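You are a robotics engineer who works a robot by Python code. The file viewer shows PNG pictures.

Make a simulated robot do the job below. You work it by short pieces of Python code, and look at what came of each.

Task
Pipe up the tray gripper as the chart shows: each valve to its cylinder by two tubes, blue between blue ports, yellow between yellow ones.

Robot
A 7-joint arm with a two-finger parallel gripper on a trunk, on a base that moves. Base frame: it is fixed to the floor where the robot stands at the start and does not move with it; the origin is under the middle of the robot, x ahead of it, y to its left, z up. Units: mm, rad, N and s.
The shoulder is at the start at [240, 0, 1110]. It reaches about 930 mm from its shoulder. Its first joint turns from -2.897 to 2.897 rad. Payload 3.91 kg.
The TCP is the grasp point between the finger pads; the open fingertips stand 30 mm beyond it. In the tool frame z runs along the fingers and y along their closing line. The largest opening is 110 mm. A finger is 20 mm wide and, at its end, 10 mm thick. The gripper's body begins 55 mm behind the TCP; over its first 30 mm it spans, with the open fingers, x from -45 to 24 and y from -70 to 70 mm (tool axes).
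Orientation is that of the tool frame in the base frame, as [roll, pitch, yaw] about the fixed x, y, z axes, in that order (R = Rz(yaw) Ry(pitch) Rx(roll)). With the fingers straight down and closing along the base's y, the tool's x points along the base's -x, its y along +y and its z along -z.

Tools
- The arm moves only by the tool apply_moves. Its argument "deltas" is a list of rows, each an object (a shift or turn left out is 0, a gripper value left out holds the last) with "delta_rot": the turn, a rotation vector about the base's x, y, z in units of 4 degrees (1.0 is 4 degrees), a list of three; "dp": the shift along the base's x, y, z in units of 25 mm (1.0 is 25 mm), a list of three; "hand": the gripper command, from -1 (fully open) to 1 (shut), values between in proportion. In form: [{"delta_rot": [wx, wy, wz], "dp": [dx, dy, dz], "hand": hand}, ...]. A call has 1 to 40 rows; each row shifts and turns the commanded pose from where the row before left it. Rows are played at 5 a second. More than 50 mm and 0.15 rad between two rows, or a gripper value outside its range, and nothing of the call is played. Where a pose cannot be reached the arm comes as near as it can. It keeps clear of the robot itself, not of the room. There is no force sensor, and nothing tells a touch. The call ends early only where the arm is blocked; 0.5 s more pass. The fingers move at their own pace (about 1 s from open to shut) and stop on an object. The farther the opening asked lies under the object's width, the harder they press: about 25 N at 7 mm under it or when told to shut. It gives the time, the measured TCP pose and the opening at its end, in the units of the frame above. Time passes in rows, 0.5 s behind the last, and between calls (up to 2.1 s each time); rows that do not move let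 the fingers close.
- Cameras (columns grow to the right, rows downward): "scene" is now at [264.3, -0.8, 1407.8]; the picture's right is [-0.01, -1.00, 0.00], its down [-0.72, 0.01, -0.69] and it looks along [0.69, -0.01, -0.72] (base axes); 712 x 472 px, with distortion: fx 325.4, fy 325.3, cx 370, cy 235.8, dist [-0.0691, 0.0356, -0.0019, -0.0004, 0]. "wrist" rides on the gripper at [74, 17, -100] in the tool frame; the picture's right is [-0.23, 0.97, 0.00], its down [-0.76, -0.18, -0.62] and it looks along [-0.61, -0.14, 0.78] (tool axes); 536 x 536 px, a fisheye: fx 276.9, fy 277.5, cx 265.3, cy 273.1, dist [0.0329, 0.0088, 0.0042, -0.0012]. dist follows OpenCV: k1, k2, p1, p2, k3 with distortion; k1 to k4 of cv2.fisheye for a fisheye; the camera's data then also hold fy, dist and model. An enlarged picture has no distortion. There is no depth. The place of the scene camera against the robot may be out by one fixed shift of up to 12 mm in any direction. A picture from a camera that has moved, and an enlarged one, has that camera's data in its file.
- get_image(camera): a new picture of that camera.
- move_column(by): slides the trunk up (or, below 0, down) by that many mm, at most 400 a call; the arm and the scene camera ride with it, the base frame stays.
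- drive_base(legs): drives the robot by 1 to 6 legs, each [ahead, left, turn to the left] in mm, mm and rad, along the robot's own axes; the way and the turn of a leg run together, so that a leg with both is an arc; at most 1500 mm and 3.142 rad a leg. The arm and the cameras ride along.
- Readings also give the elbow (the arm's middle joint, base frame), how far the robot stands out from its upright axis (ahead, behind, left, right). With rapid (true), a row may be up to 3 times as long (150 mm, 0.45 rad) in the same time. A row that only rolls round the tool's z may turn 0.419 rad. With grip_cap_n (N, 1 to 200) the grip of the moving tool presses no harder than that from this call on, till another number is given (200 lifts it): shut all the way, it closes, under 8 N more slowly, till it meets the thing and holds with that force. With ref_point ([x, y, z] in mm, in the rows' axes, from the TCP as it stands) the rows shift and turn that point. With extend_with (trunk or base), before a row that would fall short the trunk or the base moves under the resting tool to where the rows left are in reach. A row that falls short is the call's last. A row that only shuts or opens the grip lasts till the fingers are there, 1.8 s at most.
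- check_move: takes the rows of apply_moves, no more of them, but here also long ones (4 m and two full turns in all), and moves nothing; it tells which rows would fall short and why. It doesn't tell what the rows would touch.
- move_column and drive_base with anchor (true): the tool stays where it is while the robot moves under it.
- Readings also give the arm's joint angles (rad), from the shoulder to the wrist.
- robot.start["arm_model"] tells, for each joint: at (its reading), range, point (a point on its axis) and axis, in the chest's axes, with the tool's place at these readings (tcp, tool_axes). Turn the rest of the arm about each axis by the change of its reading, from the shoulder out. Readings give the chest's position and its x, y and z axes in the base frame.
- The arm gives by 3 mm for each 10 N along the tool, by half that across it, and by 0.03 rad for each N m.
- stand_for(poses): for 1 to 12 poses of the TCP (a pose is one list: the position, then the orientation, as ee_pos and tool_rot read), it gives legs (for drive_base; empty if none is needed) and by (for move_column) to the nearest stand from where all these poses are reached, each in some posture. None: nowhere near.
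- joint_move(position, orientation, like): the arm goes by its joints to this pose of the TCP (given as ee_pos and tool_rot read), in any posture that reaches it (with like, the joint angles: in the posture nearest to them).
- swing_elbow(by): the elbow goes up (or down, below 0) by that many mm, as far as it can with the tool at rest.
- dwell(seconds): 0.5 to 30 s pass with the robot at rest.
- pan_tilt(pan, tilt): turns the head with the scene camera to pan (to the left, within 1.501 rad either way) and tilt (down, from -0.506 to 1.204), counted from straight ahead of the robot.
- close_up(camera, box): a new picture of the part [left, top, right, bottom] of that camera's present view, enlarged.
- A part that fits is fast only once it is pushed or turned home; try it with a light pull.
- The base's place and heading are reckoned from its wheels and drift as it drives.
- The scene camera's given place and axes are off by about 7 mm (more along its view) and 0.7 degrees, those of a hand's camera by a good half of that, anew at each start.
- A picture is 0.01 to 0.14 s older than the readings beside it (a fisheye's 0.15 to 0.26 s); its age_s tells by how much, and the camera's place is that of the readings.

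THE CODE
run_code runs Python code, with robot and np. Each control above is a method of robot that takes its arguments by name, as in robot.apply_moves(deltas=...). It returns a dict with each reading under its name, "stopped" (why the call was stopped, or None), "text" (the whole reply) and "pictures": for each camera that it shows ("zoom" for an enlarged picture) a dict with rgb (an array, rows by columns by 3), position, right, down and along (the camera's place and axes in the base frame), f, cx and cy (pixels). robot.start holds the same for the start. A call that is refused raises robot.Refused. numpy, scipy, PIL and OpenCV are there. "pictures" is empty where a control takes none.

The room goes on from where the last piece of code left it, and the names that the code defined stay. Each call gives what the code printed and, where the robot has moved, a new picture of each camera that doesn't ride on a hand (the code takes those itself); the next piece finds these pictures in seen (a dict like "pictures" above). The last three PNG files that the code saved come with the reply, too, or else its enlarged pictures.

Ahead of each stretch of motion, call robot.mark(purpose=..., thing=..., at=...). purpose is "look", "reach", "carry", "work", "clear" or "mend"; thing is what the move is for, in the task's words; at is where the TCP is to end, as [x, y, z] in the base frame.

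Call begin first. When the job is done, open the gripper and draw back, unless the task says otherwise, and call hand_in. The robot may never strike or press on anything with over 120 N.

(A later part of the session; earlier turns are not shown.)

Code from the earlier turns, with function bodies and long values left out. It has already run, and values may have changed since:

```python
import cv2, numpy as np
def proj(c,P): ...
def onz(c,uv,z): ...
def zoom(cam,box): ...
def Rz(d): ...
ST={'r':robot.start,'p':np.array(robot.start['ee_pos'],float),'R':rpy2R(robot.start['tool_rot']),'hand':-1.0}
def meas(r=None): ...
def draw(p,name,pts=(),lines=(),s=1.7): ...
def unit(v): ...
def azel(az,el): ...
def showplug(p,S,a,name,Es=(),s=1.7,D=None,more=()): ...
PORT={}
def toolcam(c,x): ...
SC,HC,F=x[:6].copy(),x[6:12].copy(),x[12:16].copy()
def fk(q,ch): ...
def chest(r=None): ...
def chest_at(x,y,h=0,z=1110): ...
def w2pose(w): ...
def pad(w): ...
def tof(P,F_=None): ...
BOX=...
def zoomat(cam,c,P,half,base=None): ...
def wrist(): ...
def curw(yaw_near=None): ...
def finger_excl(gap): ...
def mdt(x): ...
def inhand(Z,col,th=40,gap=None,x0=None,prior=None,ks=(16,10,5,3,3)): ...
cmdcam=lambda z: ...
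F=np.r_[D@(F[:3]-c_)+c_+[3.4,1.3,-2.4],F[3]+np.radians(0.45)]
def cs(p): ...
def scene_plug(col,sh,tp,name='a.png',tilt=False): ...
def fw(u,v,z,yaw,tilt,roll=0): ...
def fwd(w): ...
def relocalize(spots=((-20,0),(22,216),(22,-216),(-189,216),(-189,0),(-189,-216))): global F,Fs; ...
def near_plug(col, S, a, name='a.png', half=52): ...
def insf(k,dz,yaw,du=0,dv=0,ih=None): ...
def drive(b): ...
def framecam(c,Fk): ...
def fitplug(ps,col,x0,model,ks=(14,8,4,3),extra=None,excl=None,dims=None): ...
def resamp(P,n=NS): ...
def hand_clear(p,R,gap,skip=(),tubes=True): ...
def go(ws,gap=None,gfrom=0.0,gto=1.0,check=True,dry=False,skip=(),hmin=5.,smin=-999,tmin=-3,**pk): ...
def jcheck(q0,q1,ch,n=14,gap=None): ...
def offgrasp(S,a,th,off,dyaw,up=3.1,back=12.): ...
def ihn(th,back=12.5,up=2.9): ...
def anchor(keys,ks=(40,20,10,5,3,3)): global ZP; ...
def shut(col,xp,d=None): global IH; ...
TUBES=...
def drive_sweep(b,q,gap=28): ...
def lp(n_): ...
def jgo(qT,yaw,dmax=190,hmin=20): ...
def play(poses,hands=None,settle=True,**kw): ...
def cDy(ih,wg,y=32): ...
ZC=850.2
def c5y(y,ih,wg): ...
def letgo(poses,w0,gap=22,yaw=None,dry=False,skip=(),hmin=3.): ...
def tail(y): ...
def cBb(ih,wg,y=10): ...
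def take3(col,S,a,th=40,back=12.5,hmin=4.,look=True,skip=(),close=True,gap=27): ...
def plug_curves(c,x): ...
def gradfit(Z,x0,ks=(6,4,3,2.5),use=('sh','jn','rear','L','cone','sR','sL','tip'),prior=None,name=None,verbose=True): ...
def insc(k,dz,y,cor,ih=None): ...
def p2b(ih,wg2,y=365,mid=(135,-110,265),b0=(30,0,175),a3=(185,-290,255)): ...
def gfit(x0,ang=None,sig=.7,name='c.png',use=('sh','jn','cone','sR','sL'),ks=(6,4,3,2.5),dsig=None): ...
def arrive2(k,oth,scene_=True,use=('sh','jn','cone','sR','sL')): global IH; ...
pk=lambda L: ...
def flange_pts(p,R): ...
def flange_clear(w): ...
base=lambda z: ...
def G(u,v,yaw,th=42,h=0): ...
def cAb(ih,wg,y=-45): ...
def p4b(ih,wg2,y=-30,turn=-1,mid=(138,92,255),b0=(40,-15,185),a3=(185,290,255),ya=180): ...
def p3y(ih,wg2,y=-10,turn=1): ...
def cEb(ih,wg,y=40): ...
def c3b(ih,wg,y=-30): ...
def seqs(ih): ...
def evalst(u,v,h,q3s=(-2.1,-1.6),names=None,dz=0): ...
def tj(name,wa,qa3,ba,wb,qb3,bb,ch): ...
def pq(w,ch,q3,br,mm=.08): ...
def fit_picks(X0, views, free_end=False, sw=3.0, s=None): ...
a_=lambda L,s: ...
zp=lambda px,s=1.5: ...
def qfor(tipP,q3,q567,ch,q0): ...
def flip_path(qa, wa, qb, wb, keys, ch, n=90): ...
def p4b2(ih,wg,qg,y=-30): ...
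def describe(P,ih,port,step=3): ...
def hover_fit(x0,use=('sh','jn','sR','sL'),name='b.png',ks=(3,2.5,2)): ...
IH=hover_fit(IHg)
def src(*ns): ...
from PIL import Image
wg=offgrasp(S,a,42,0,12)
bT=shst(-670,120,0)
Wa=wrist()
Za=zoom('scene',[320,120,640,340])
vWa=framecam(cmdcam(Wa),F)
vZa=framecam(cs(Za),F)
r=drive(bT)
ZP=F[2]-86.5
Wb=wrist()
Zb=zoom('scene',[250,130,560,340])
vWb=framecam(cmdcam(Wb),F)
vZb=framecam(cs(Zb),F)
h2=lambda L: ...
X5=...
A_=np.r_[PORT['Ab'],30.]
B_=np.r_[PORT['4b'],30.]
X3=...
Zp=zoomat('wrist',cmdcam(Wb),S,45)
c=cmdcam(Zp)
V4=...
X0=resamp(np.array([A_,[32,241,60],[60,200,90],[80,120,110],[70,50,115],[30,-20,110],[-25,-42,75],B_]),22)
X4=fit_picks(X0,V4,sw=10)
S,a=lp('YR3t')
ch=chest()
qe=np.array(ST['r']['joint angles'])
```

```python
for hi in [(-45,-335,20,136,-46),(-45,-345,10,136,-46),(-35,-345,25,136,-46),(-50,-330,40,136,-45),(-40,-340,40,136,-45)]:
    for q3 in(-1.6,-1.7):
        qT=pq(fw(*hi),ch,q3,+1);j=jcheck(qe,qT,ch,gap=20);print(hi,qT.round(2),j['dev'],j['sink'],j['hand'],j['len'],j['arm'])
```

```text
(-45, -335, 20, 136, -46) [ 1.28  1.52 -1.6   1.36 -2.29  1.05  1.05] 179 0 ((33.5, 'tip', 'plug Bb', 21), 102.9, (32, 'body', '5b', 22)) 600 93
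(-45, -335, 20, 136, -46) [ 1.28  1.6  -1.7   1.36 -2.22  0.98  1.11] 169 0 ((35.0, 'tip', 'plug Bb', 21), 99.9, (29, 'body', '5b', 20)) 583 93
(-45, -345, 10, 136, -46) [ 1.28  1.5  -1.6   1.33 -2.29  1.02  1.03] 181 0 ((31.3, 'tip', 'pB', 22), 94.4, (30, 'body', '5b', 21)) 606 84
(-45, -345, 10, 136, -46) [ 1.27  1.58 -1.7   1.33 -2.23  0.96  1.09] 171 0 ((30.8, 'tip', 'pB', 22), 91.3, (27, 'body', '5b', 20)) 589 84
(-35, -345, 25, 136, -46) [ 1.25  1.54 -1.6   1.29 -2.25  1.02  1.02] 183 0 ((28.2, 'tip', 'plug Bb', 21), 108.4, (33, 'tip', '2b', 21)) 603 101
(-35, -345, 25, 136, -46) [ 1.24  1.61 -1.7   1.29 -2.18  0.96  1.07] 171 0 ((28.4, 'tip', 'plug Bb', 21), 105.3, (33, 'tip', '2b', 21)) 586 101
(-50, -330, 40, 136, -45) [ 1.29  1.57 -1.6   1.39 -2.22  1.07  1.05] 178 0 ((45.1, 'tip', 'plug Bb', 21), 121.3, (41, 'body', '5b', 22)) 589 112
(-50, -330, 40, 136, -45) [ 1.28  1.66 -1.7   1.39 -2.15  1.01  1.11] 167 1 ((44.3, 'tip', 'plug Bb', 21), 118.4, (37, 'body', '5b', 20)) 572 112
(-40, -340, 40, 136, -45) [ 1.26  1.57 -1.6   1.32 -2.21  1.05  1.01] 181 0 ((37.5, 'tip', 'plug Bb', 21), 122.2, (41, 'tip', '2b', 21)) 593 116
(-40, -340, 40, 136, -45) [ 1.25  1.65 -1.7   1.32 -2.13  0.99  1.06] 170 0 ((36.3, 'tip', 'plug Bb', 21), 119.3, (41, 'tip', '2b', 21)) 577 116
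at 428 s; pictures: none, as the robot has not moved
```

```python
qT=pq(fw(-42,-332,24,138,-48),ch,-1.65,+1)
robot.mark(purpose='reach',thing='free plug of the yellow tube from E',at=[float(v) for v in w2pose(pad(offgrasp(S,a,42,6,12)))[0]])
r=jgo(qT,138)
Wc=wrist();c=cmdcam(Wc)
S1,a1=near_plug('y',S,a,name='b.png')
draw(Wc,'a.png',lines=[proj(framecam(c,F),np.array(X)) for X in (TUBES['3y'],TUBES['5b'])],s=2)
print(fwd(curw()),np.degrees(np.arctan2(a1[1],a1[0])-F[3]))
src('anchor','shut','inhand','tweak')
```

```text
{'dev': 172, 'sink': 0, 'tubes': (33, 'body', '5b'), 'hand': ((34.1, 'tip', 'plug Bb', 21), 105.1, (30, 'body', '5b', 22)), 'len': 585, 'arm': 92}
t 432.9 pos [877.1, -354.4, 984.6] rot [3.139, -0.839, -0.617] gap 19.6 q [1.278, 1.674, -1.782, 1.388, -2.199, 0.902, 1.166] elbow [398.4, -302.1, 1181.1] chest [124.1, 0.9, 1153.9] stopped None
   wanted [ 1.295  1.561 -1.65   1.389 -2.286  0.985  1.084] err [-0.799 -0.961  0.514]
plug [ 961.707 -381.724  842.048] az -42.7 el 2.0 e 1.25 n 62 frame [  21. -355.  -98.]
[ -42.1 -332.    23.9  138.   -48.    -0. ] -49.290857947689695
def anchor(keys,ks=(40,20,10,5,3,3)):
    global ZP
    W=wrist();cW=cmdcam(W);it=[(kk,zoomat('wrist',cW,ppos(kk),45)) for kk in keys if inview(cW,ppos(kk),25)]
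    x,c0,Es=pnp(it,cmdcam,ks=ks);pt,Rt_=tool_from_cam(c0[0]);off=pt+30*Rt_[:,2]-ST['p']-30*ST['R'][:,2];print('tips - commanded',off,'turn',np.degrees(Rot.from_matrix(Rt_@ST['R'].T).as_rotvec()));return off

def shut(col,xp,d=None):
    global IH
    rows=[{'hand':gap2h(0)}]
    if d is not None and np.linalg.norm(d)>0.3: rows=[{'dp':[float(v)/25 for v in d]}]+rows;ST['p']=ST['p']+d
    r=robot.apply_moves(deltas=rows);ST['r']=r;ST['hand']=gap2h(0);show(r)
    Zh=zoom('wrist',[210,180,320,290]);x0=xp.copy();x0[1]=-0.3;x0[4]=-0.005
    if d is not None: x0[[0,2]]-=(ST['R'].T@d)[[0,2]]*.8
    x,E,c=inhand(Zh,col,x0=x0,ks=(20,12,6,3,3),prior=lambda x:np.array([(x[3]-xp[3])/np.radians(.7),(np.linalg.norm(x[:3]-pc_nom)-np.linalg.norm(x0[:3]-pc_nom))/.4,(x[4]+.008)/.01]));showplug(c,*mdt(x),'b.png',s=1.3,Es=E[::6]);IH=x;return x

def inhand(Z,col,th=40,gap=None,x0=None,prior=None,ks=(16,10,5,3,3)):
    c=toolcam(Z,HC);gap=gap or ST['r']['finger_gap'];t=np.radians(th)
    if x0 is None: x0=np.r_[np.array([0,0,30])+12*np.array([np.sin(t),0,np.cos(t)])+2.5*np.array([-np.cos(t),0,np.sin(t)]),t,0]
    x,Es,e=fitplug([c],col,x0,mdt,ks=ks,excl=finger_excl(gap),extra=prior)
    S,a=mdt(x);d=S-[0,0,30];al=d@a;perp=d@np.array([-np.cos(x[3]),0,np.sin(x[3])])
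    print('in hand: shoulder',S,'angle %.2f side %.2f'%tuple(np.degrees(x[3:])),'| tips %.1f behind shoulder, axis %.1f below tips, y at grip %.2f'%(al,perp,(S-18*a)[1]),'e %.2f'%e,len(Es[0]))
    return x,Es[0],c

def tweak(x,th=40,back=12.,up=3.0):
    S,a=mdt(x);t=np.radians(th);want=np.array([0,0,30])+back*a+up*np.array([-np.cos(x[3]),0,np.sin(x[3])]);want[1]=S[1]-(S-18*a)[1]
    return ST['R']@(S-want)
at 433 s; pictures: scene, b.png, a.png
```

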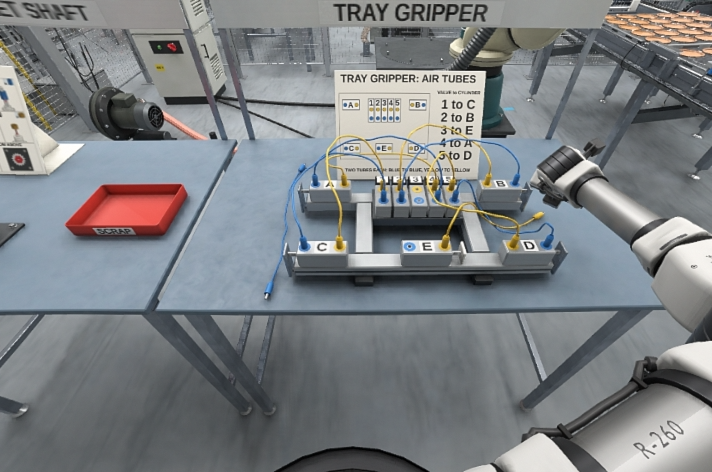

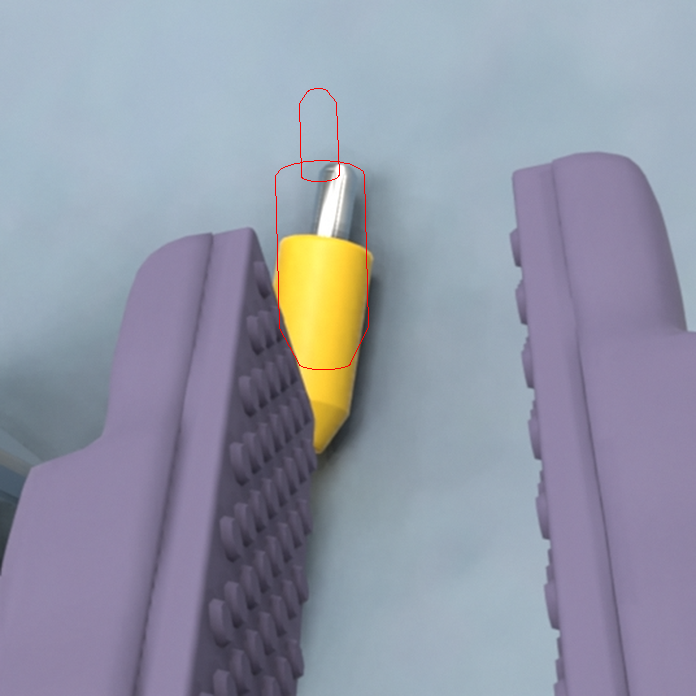

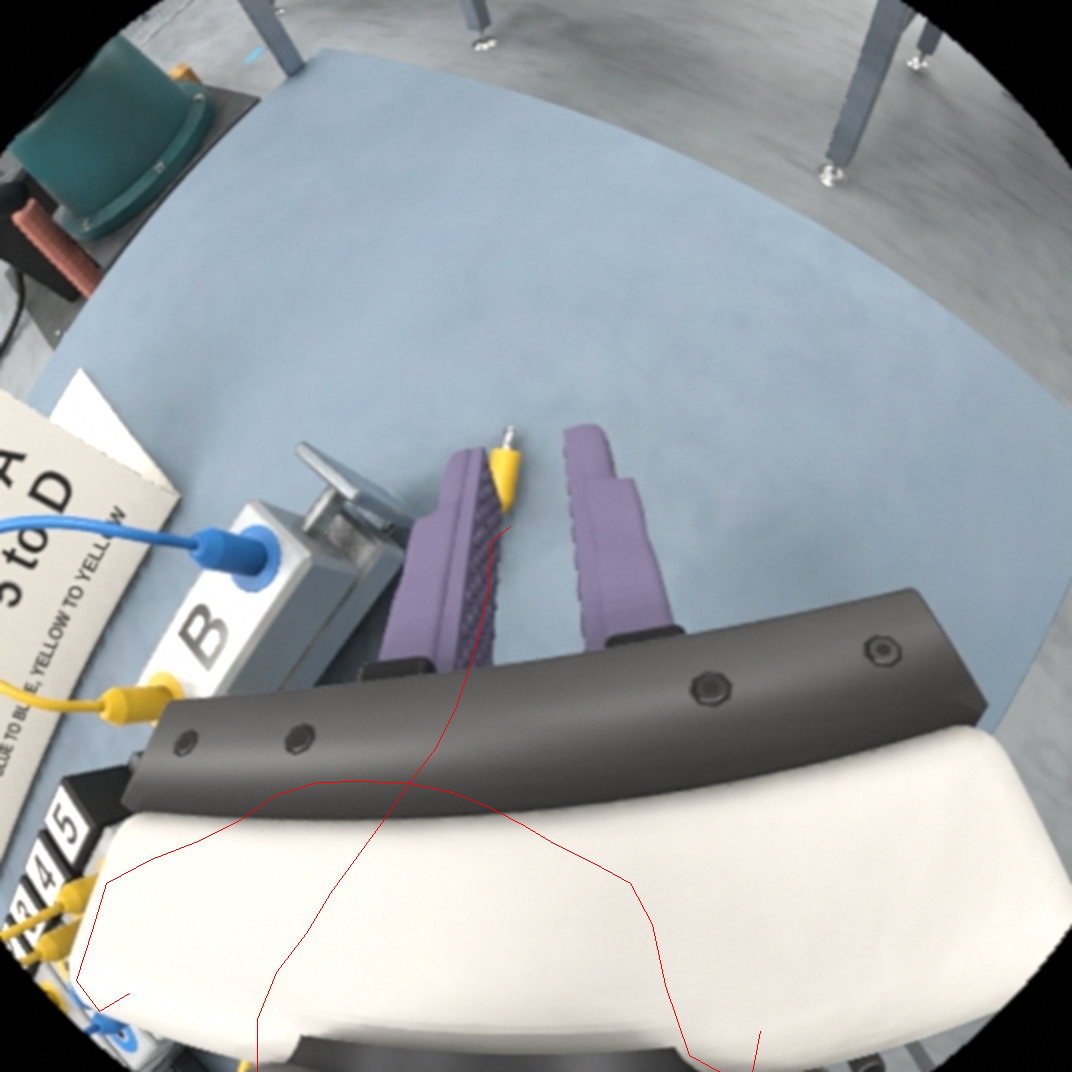

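```python
S2,a2=scene_plug('y',(541,214.5),(548,211),name='a.png')
Z=zoomat('wrist',cmdcam(wrist()),S-10*a,52);c=cmdcam(Z);gap=ST['r']['finger_gap'];ex=lambda p:finger_excl(gap)(toolcam(p,HC))
P0=onz(c,np.array([327,252])/1.3,ZP)
x,Es,e=fitplug([c],'y',[P0[0],P0[1],np.arctan2(a[1],a[0])],lambda x:(np.array([x[0],x[1],ZP]),azel(x[2],0)),ks=(8,5,3,3),excl=ex)
S1=np.array([x[0],x[1],ZP]);a1=azel(x[2],0);print('wrist',tof(S1),np.degrees(x[2]-F[3]),e,len(Es[0]));showplug(c,S1,a1,'b.png',s=1.3)
print('scene',tof(S2),np.degrees(np.arctan2(a2[1],a2[0])-F[3]))
off=anchor(['Bb','By'])
Zc=zoom('scene',[360,125,580,271]);vZc=framecam(cs(Zc),F);draw(vZc,'c.png',lines=[proj(vZc,np.array(TUBES[k])) for k in('3y','5b','5y')],s=1.6)
```

```text
plug [ 942.132 -376.95   853.604] az -53.1 el 0.0 e 0.45 frame [   2. -348.  -86.]
wrist [   8.41  -344.669  -86.5  ] -59.375430265829635 0.09402806258139496 120
scene [   2.439 -347.799  -86.5  ] -59.71996246634151
pnp [ 4.791  3.832 -1.573  0.002  0.003  0.011] [('Bb', 87, 0.18), ('By', 47, 0.17)]
tips - commanded [-6.536 -1.412  0.148] turn [-0.066  0.037 -0.68 ]
at 433 s; pictures: a.png, b.png, c.png
```

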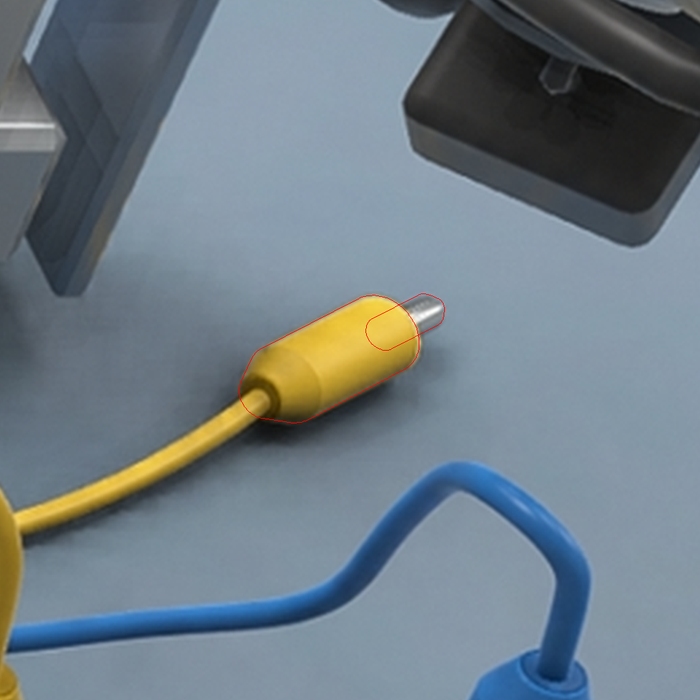

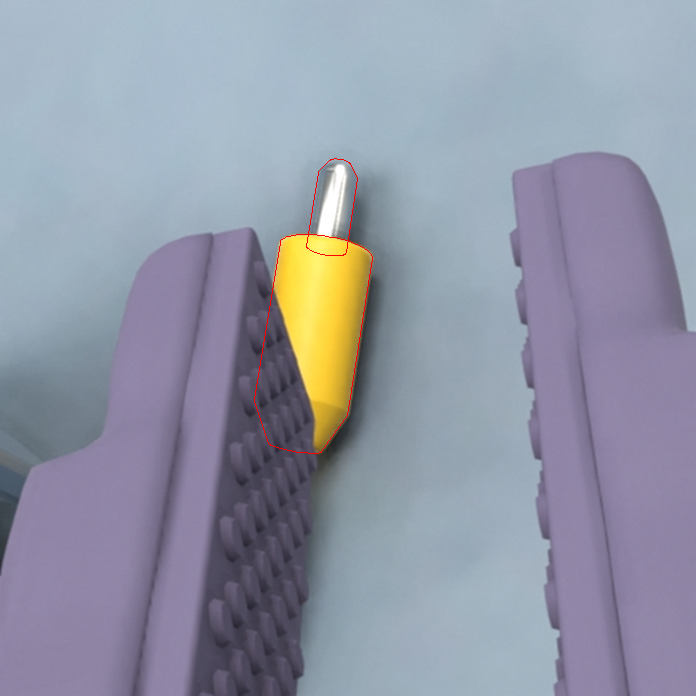

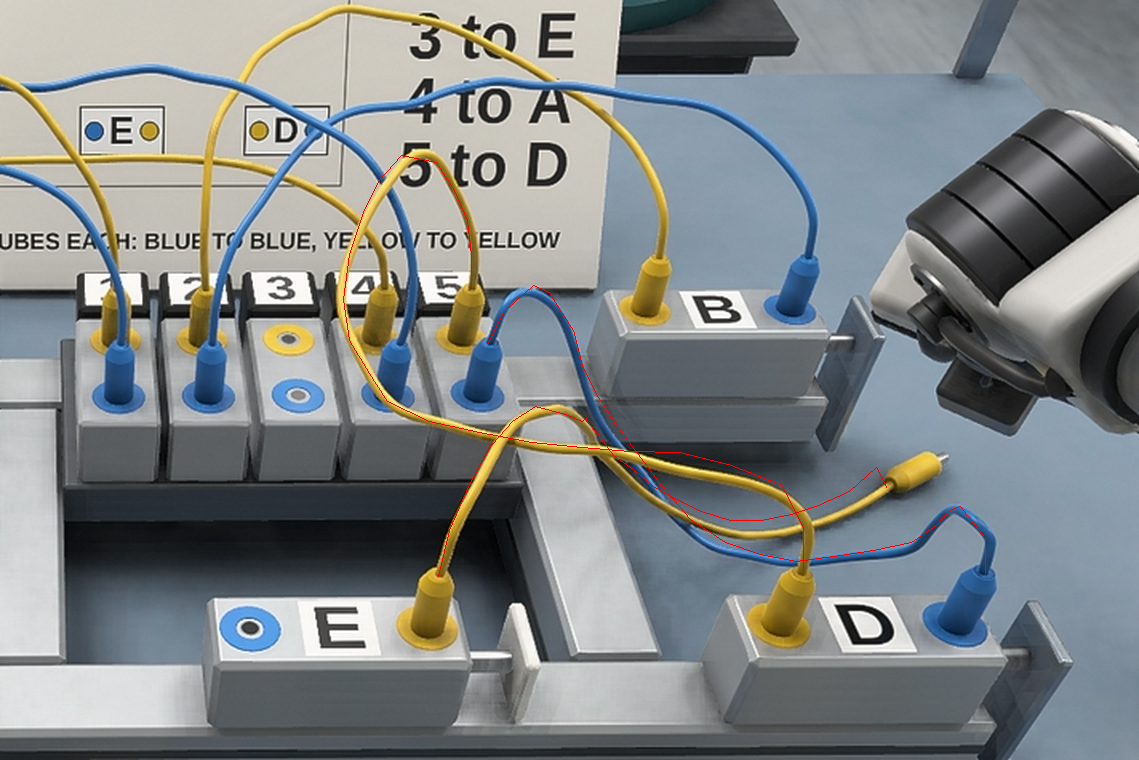

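```python
F[:2]+=[6.5,1.4]
Zx=zoom('scene',[448,192,508,232]);Image.fromarray(Zx['rgb']).resize((1068,712),Image.LANCZOS).save('a.png')
Image.fromarray(Wa['rgb'][90:160,85:155]).resize((700,700),Image.LANCZOS).save('b.png')
Image.fromarray(Wb['rgb'][110:180,240:330]).resize((900,700),Image.LANCZOS).save('c.png')
from scipy.spatial.distance import cdist
D_=cdist(resamp(X3,200),resamp(X5,200));i,j=np.unravel_index(D_.argmin(),D_.shape);print(D_.min(),resamp(X3,200)[i],resamp(X5,200)[j])
```

```text
3.2784415060255254 [-155.057  -56.473   69.936] [-154.599  -57.333   73.067]
at 433 s; pictures: a.png, b.png, c.png
```

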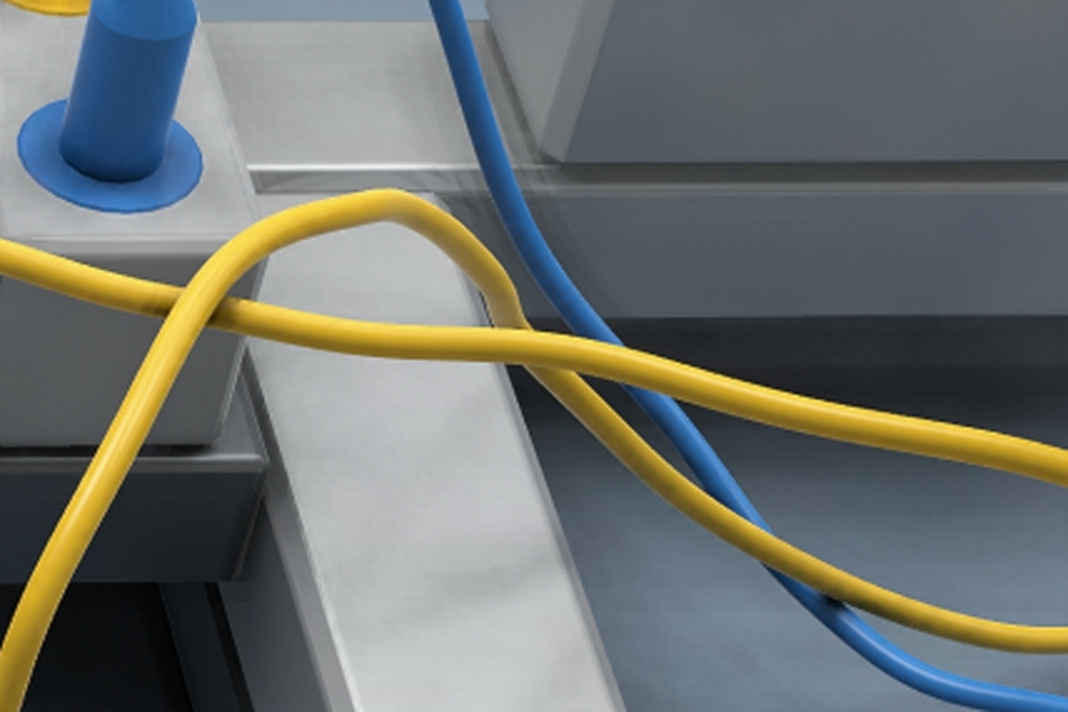

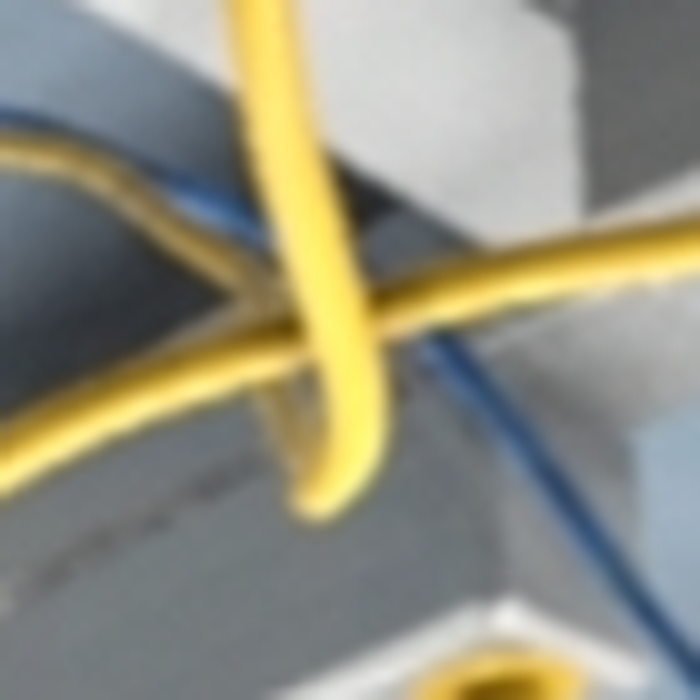

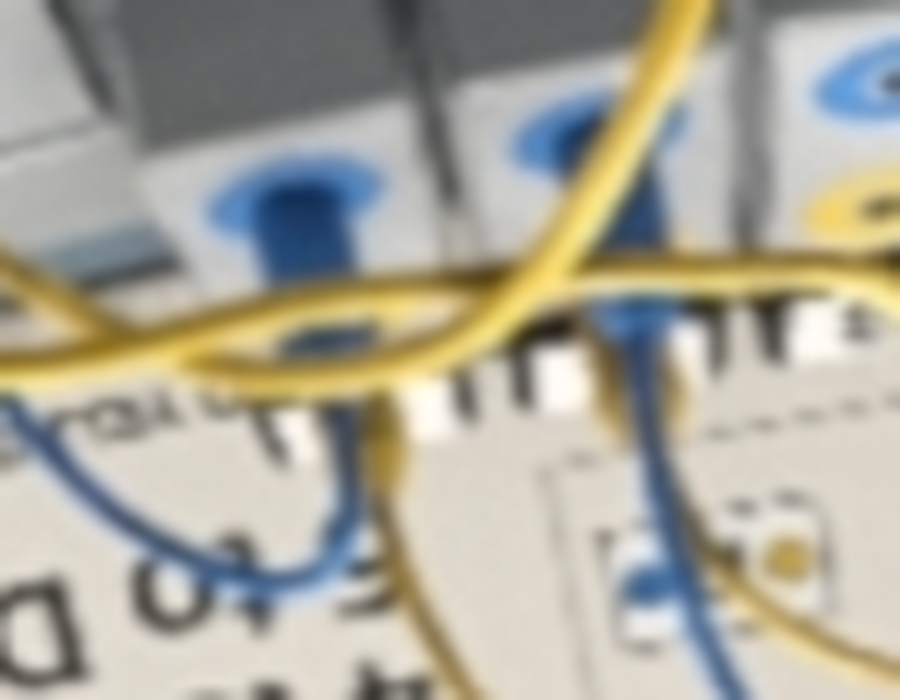

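```python
S,a=S1,a1
for th in (42,48,53):
    for off,dy in[(0,0),(0,6),(0,10),(3,6),(3,10)]:
        w=offgrasp(S,a,th,off,dy);print(th,off,dy,hand_clear(*w2pose(pad(w)),24)[:2],hand_clear(*w2pose(pad(w)),24,skip=('3y',))[2])
for th in (42,48,53):
    ih=ihn(th,13)
    for yw in(-20,-10,0,10,20):
        print(th,yw,[ (hand_clear(*w2pose(pad(insf('3y',dz,yw,ih=ih))),g,skip=('valves','3y','5y'))) for dz,g in((0,19),(26,13))])
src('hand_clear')
```

```text
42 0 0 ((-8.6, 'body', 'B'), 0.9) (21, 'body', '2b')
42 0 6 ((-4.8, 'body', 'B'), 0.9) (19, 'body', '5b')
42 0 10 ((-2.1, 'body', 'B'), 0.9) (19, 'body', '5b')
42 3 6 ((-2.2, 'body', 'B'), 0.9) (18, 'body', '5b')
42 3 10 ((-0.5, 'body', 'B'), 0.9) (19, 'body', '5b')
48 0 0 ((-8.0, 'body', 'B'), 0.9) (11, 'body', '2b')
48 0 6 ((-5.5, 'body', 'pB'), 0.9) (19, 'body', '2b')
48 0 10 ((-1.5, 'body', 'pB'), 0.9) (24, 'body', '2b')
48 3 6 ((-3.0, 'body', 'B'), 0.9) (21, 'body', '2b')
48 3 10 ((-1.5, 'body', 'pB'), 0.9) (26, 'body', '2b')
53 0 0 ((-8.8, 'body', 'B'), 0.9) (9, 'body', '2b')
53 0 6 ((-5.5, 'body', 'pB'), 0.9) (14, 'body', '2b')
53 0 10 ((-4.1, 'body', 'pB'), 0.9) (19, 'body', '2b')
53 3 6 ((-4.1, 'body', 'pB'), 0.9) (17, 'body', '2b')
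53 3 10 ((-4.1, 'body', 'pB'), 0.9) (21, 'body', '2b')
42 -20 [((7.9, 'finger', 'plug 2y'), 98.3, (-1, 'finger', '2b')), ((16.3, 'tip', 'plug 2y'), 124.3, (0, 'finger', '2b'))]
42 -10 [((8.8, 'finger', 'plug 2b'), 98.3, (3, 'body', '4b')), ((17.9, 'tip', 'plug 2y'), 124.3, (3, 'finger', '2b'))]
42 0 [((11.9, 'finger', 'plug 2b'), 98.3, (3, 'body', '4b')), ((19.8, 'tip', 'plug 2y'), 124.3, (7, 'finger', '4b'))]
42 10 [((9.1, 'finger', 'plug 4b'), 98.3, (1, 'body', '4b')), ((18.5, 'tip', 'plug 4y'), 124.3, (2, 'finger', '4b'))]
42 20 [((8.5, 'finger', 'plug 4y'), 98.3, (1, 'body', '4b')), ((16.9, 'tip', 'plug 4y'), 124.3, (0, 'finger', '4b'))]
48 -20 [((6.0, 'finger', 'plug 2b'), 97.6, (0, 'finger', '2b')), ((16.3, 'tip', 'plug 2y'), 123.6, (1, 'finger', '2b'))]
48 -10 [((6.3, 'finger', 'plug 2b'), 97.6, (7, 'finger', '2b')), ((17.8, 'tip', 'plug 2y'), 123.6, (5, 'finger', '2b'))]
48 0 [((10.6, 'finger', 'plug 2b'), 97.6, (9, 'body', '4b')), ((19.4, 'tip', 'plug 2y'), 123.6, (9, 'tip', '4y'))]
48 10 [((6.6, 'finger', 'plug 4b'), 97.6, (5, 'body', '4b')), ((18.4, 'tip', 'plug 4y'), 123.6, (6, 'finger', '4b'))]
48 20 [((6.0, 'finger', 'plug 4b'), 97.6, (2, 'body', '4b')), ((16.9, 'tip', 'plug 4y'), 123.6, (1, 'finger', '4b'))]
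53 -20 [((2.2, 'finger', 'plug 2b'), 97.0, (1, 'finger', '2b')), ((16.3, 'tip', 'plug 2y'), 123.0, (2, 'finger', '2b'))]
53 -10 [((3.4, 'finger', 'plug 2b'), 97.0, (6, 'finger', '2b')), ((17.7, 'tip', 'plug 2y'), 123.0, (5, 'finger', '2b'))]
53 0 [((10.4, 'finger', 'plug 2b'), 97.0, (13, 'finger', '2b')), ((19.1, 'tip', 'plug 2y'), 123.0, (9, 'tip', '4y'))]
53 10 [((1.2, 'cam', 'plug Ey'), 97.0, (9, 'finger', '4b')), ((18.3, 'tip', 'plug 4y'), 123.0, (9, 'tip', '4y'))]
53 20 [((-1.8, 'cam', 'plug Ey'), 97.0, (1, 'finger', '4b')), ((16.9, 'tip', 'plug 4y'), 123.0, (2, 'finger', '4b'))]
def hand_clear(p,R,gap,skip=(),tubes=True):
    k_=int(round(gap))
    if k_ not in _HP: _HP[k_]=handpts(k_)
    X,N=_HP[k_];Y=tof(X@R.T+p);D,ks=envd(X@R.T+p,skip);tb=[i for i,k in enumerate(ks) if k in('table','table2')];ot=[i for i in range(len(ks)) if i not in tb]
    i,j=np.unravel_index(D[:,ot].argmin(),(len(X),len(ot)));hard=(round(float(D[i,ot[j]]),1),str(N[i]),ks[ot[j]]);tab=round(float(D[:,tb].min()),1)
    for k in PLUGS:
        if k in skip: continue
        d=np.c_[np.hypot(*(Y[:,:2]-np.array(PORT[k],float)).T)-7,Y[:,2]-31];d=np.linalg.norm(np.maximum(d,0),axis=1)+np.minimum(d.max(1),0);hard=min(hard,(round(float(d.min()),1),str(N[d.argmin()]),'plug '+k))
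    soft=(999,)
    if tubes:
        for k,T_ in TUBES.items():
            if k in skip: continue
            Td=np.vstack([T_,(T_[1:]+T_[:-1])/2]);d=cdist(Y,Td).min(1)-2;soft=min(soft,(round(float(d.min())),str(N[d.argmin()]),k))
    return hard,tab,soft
at 433 s; pictures: none, as the robot has not moved
```

```python
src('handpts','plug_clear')
print(tof(S))
for th in (42,48):
    for off,dy,g in[(0,16,28),(0,20,28),(0,24,30),(3,16,30),(3,20,32),(-3,24,28),(-3,28,30),(6,16,36)]:
        w=offgrasp(S,a,th,off,dy);print(th,off,dy,g,hand_clear(*w2pose(pad(w)),g)[:2],hand_clear(*w2pose(pad(w)),g,skip=('3y',))[2])
```

```text
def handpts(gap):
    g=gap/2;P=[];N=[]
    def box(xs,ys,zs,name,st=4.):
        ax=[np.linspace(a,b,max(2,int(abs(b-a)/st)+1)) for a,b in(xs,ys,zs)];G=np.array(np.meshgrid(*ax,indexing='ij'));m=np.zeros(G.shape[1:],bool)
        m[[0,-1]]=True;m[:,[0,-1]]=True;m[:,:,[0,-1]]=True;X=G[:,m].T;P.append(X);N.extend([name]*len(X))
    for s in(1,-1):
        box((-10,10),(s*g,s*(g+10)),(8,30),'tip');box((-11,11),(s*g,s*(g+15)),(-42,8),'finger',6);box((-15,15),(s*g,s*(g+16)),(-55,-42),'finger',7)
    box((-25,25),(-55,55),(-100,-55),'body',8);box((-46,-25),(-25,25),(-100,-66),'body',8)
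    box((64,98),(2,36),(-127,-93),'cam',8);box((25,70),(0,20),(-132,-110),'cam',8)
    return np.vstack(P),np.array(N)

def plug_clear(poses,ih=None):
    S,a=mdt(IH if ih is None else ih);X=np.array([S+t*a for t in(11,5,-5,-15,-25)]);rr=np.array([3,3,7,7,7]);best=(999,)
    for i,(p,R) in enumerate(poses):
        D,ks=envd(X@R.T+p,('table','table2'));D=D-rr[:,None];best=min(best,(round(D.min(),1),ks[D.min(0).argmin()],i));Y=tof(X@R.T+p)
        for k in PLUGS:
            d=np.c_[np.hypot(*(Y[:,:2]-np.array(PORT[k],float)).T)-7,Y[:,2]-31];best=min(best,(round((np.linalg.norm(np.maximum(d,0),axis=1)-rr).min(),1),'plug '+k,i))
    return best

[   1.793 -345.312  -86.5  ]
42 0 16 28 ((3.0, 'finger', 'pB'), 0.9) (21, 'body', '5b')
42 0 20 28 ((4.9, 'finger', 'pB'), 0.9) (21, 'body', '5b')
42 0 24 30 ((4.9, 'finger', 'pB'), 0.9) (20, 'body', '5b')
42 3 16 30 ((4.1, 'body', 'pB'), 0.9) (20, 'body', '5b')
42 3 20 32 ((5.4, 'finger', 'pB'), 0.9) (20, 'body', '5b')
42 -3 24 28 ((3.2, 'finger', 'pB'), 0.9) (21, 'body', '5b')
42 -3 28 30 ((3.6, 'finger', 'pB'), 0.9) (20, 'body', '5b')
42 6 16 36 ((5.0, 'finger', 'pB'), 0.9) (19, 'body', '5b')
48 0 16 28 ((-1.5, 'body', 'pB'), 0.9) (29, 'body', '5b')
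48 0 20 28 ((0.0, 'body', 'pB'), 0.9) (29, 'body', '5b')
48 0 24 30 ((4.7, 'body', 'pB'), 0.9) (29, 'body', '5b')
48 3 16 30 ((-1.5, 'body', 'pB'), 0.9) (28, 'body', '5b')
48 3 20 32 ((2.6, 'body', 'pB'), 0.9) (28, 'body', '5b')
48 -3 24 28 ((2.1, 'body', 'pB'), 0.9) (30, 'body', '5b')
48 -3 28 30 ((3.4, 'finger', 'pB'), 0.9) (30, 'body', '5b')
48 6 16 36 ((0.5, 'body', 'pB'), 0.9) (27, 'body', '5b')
at 433 s; pictures: none, as the robot has not moved
```

```python
def boxlines(b):
    C=np.array([[b[i],b[2+j],b[4+k]] for i in(0,1) for j in(0,1) for k in(0,1)],float)
    return [C[[i,j]] for i in range(8) for j in range(i+1,8) if bin(i^j).count('1')==1]
Z1=zoom('wrist',[100,190,280,370]);c1=framecam(cmdcam(Z1),F)
draw(c1,'a.png',lines=[proj(c1,np.linspace(L[0],L[1],5)) for k in('pB','B') for L in boxlines(BOX[k])],s=1.6)
Z2=zoom('scene',[490,175,556,225]);c2=framecam(cs(Z2),F)
draw(c2,'b.png',lines=[proj(c2,L) for k in('pB','B') for L in boxlines(BOX[k])],s=1.4)
```

```text
at 433 s; pictures: a.png, b.png
```

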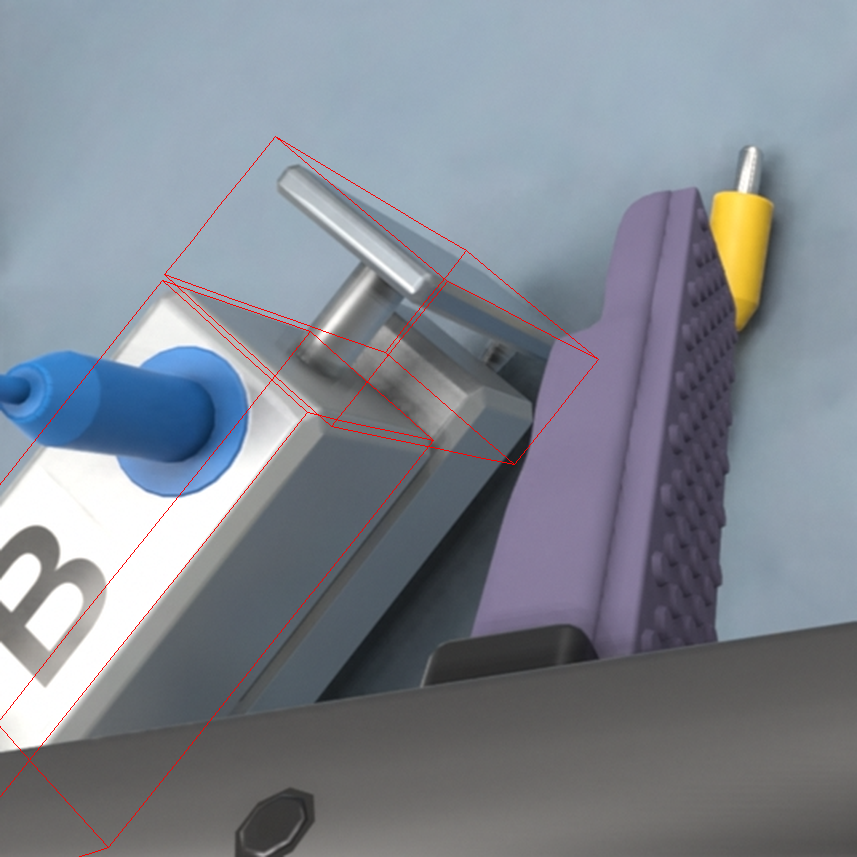

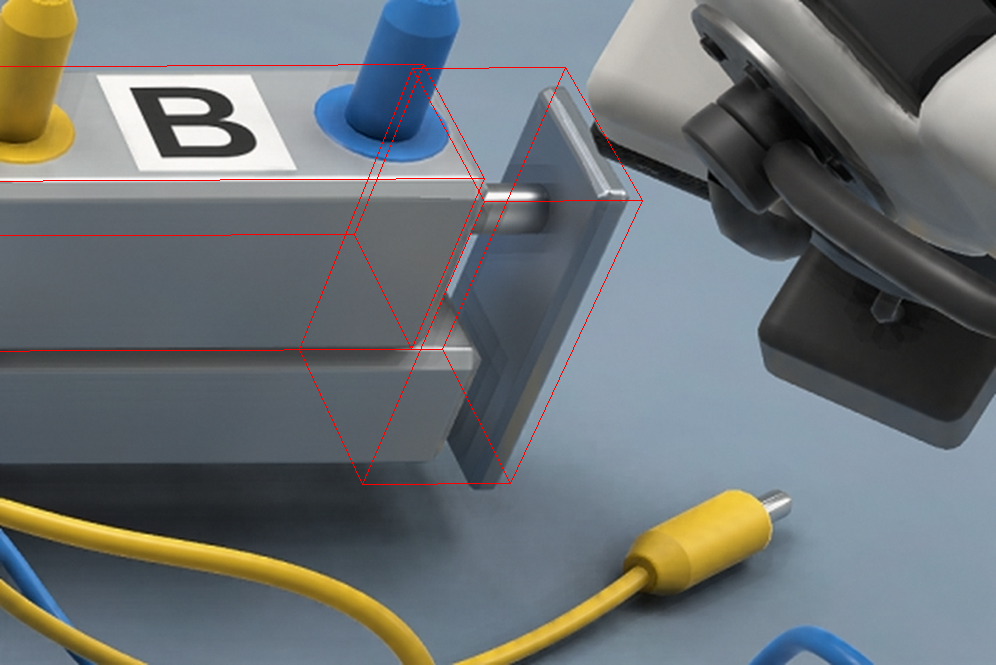

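```python
th=42
wg=offgrasp(S,a,th,-.5,18,up=3.1,back=10.5);ez=meas(ST['r'])[0][2]-ST['p'][2];print(fwd(wg),ez,ZC+10*np.cos(np.radians(th))-.7*ez-.3,wg[2])
w1=wg.copy();w1[:3]+=Rz(np.degrees(F[3]))@[-5,0,26]
Q,P=go([w1,wg],gap=28,dry=True,v=26,slow=(0,.8,.45),skip=('3y',))
r=go([w1,wg],gap=28,v=26,slow=(0,.8,.45),skip=('3y',),hmin=2.5,tmin=-3.5)
Z=zoom('wrist',[210,180,320,290]);t=np.radians(th)
x0=np.r_[ST['R'].T@(S-ST['p']),t,0];at0=ST['R'].T@a;print(x0,at0);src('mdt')
x0[4]=np.arcsin(at0[1]);x0[3]=np.arctan2(at0[0],at0[2])
xp,E,c=inhand(Z,'y',x0=x0,ks=(30,18,10,5,3,3),prior=lambda x:np.array([(x[3]-x0[3])/np.radians(.3)]));showplug(c,*mdt(xp),'a.png',s=1.3)
Image.fromarray(zoom('scene',[480,150,600,230])['rgb']).save('b.png')
```

```text
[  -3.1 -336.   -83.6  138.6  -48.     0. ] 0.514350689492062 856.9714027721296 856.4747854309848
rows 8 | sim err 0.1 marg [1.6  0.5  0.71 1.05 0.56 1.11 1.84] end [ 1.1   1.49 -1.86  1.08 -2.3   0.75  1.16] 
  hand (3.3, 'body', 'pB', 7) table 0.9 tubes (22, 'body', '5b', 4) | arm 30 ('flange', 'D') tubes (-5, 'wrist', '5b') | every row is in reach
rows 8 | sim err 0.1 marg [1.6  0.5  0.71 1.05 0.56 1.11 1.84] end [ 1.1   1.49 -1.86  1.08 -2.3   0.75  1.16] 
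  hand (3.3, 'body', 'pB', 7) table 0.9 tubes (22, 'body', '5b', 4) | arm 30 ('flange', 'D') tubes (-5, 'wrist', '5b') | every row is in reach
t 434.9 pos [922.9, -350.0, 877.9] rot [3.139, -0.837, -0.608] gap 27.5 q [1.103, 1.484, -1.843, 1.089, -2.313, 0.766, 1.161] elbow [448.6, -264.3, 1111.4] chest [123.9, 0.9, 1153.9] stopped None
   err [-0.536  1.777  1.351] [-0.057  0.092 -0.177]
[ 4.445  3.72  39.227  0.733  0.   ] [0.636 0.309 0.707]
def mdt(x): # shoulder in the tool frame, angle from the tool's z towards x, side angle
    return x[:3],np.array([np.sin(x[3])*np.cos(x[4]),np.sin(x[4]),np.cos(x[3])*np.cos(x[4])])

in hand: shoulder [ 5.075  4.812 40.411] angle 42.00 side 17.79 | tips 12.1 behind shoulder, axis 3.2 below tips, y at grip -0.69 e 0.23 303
at 435 s; pictures: scene, a.png, b.png
```

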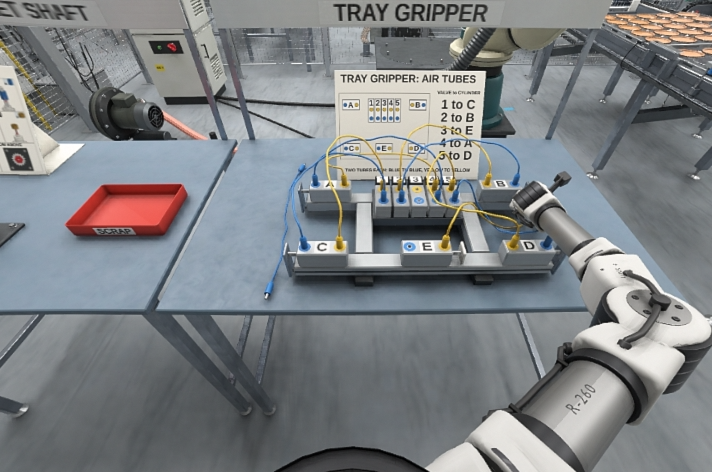

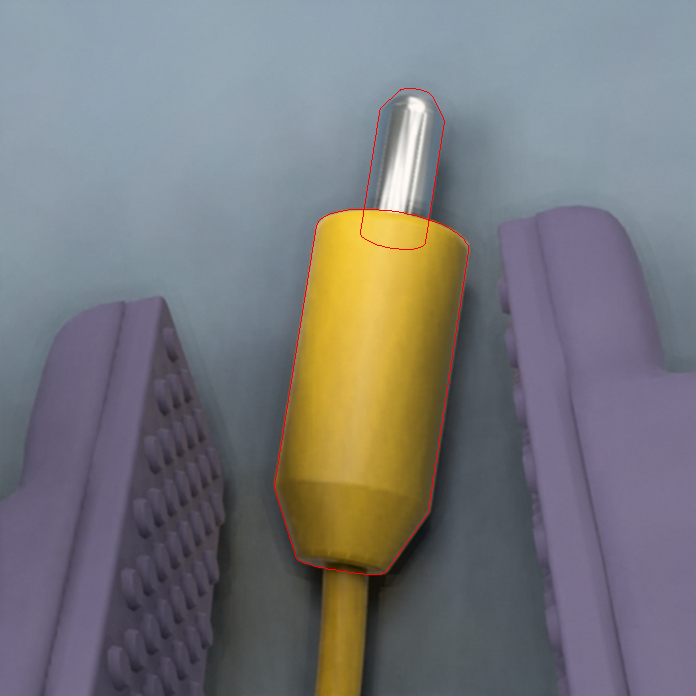

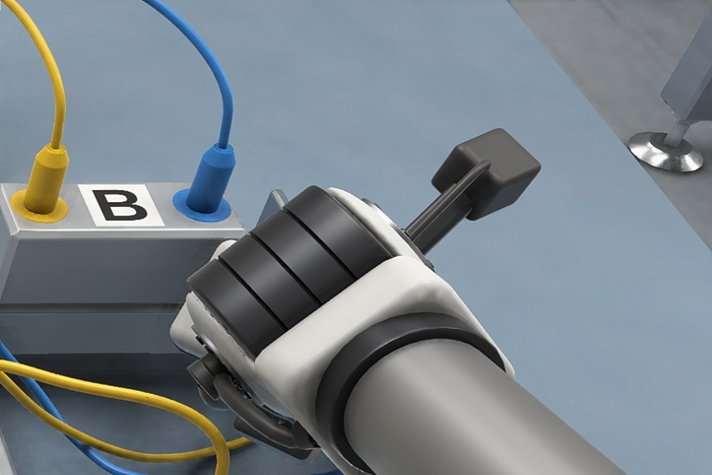

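```python
hd=unit(ST['R'][:,2]*[1,1,0]);dd=2.2*hd+[0,0,-.3]
xq=xp.copy();xq[4]=0
x=shut('y',xq,dd)
IH=gfit(IH,np.radians(th),.35);print(IH);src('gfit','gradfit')
```

```text
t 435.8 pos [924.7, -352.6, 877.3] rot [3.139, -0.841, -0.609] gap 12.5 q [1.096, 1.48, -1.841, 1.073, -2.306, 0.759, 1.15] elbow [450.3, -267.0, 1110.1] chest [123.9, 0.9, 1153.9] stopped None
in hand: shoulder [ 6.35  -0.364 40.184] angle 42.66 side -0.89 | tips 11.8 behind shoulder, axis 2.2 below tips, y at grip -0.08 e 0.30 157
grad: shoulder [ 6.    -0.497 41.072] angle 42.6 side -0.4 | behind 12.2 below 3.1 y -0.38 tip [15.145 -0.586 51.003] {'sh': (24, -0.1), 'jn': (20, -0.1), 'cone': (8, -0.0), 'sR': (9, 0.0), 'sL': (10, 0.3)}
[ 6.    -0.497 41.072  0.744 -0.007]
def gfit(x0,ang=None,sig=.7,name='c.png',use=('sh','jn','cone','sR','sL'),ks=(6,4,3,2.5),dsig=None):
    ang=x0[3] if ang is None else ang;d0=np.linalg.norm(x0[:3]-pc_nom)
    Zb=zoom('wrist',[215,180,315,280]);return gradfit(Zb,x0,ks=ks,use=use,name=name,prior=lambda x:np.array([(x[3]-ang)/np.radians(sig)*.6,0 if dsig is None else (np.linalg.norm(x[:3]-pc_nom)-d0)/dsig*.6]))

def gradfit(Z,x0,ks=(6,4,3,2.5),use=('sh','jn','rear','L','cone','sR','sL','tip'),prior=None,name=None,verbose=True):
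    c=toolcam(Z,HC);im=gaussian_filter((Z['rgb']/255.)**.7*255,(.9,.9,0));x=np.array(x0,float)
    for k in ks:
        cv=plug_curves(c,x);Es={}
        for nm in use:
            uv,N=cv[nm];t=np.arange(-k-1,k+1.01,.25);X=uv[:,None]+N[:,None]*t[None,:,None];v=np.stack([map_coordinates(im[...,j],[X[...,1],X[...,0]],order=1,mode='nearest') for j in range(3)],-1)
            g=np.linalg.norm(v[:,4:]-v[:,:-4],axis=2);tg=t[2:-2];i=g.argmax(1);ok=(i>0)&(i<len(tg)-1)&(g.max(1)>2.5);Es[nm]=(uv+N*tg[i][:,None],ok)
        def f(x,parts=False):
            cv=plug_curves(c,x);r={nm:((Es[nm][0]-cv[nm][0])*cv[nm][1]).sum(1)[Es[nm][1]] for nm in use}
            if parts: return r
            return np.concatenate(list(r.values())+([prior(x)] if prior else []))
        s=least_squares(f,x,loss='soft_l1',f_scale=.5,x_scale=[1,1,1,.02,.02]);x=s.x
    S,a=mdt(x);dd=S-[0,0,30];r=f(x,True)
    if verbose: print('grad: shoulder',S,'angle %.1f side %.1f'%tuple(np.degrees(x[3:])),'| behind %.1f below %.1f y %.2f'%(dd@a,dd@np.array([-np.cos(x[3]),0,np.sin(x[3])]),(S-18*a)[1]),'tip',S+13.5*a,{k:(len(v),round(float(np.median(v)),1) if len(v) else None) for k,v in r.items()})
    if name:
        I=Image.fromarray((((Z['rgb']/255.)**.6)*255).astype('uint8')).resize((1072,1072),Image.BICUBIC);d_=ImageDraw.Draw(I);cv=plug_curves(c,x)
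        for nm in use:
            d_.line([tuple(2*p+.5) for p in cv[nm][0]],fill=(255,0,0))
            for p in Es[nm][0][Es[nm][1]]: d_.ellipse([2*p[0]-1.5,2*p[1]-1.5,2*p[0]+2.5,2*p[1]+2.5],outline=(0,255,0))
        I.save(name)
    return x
at 436 s; pictures: scene, b.png, c.png
```

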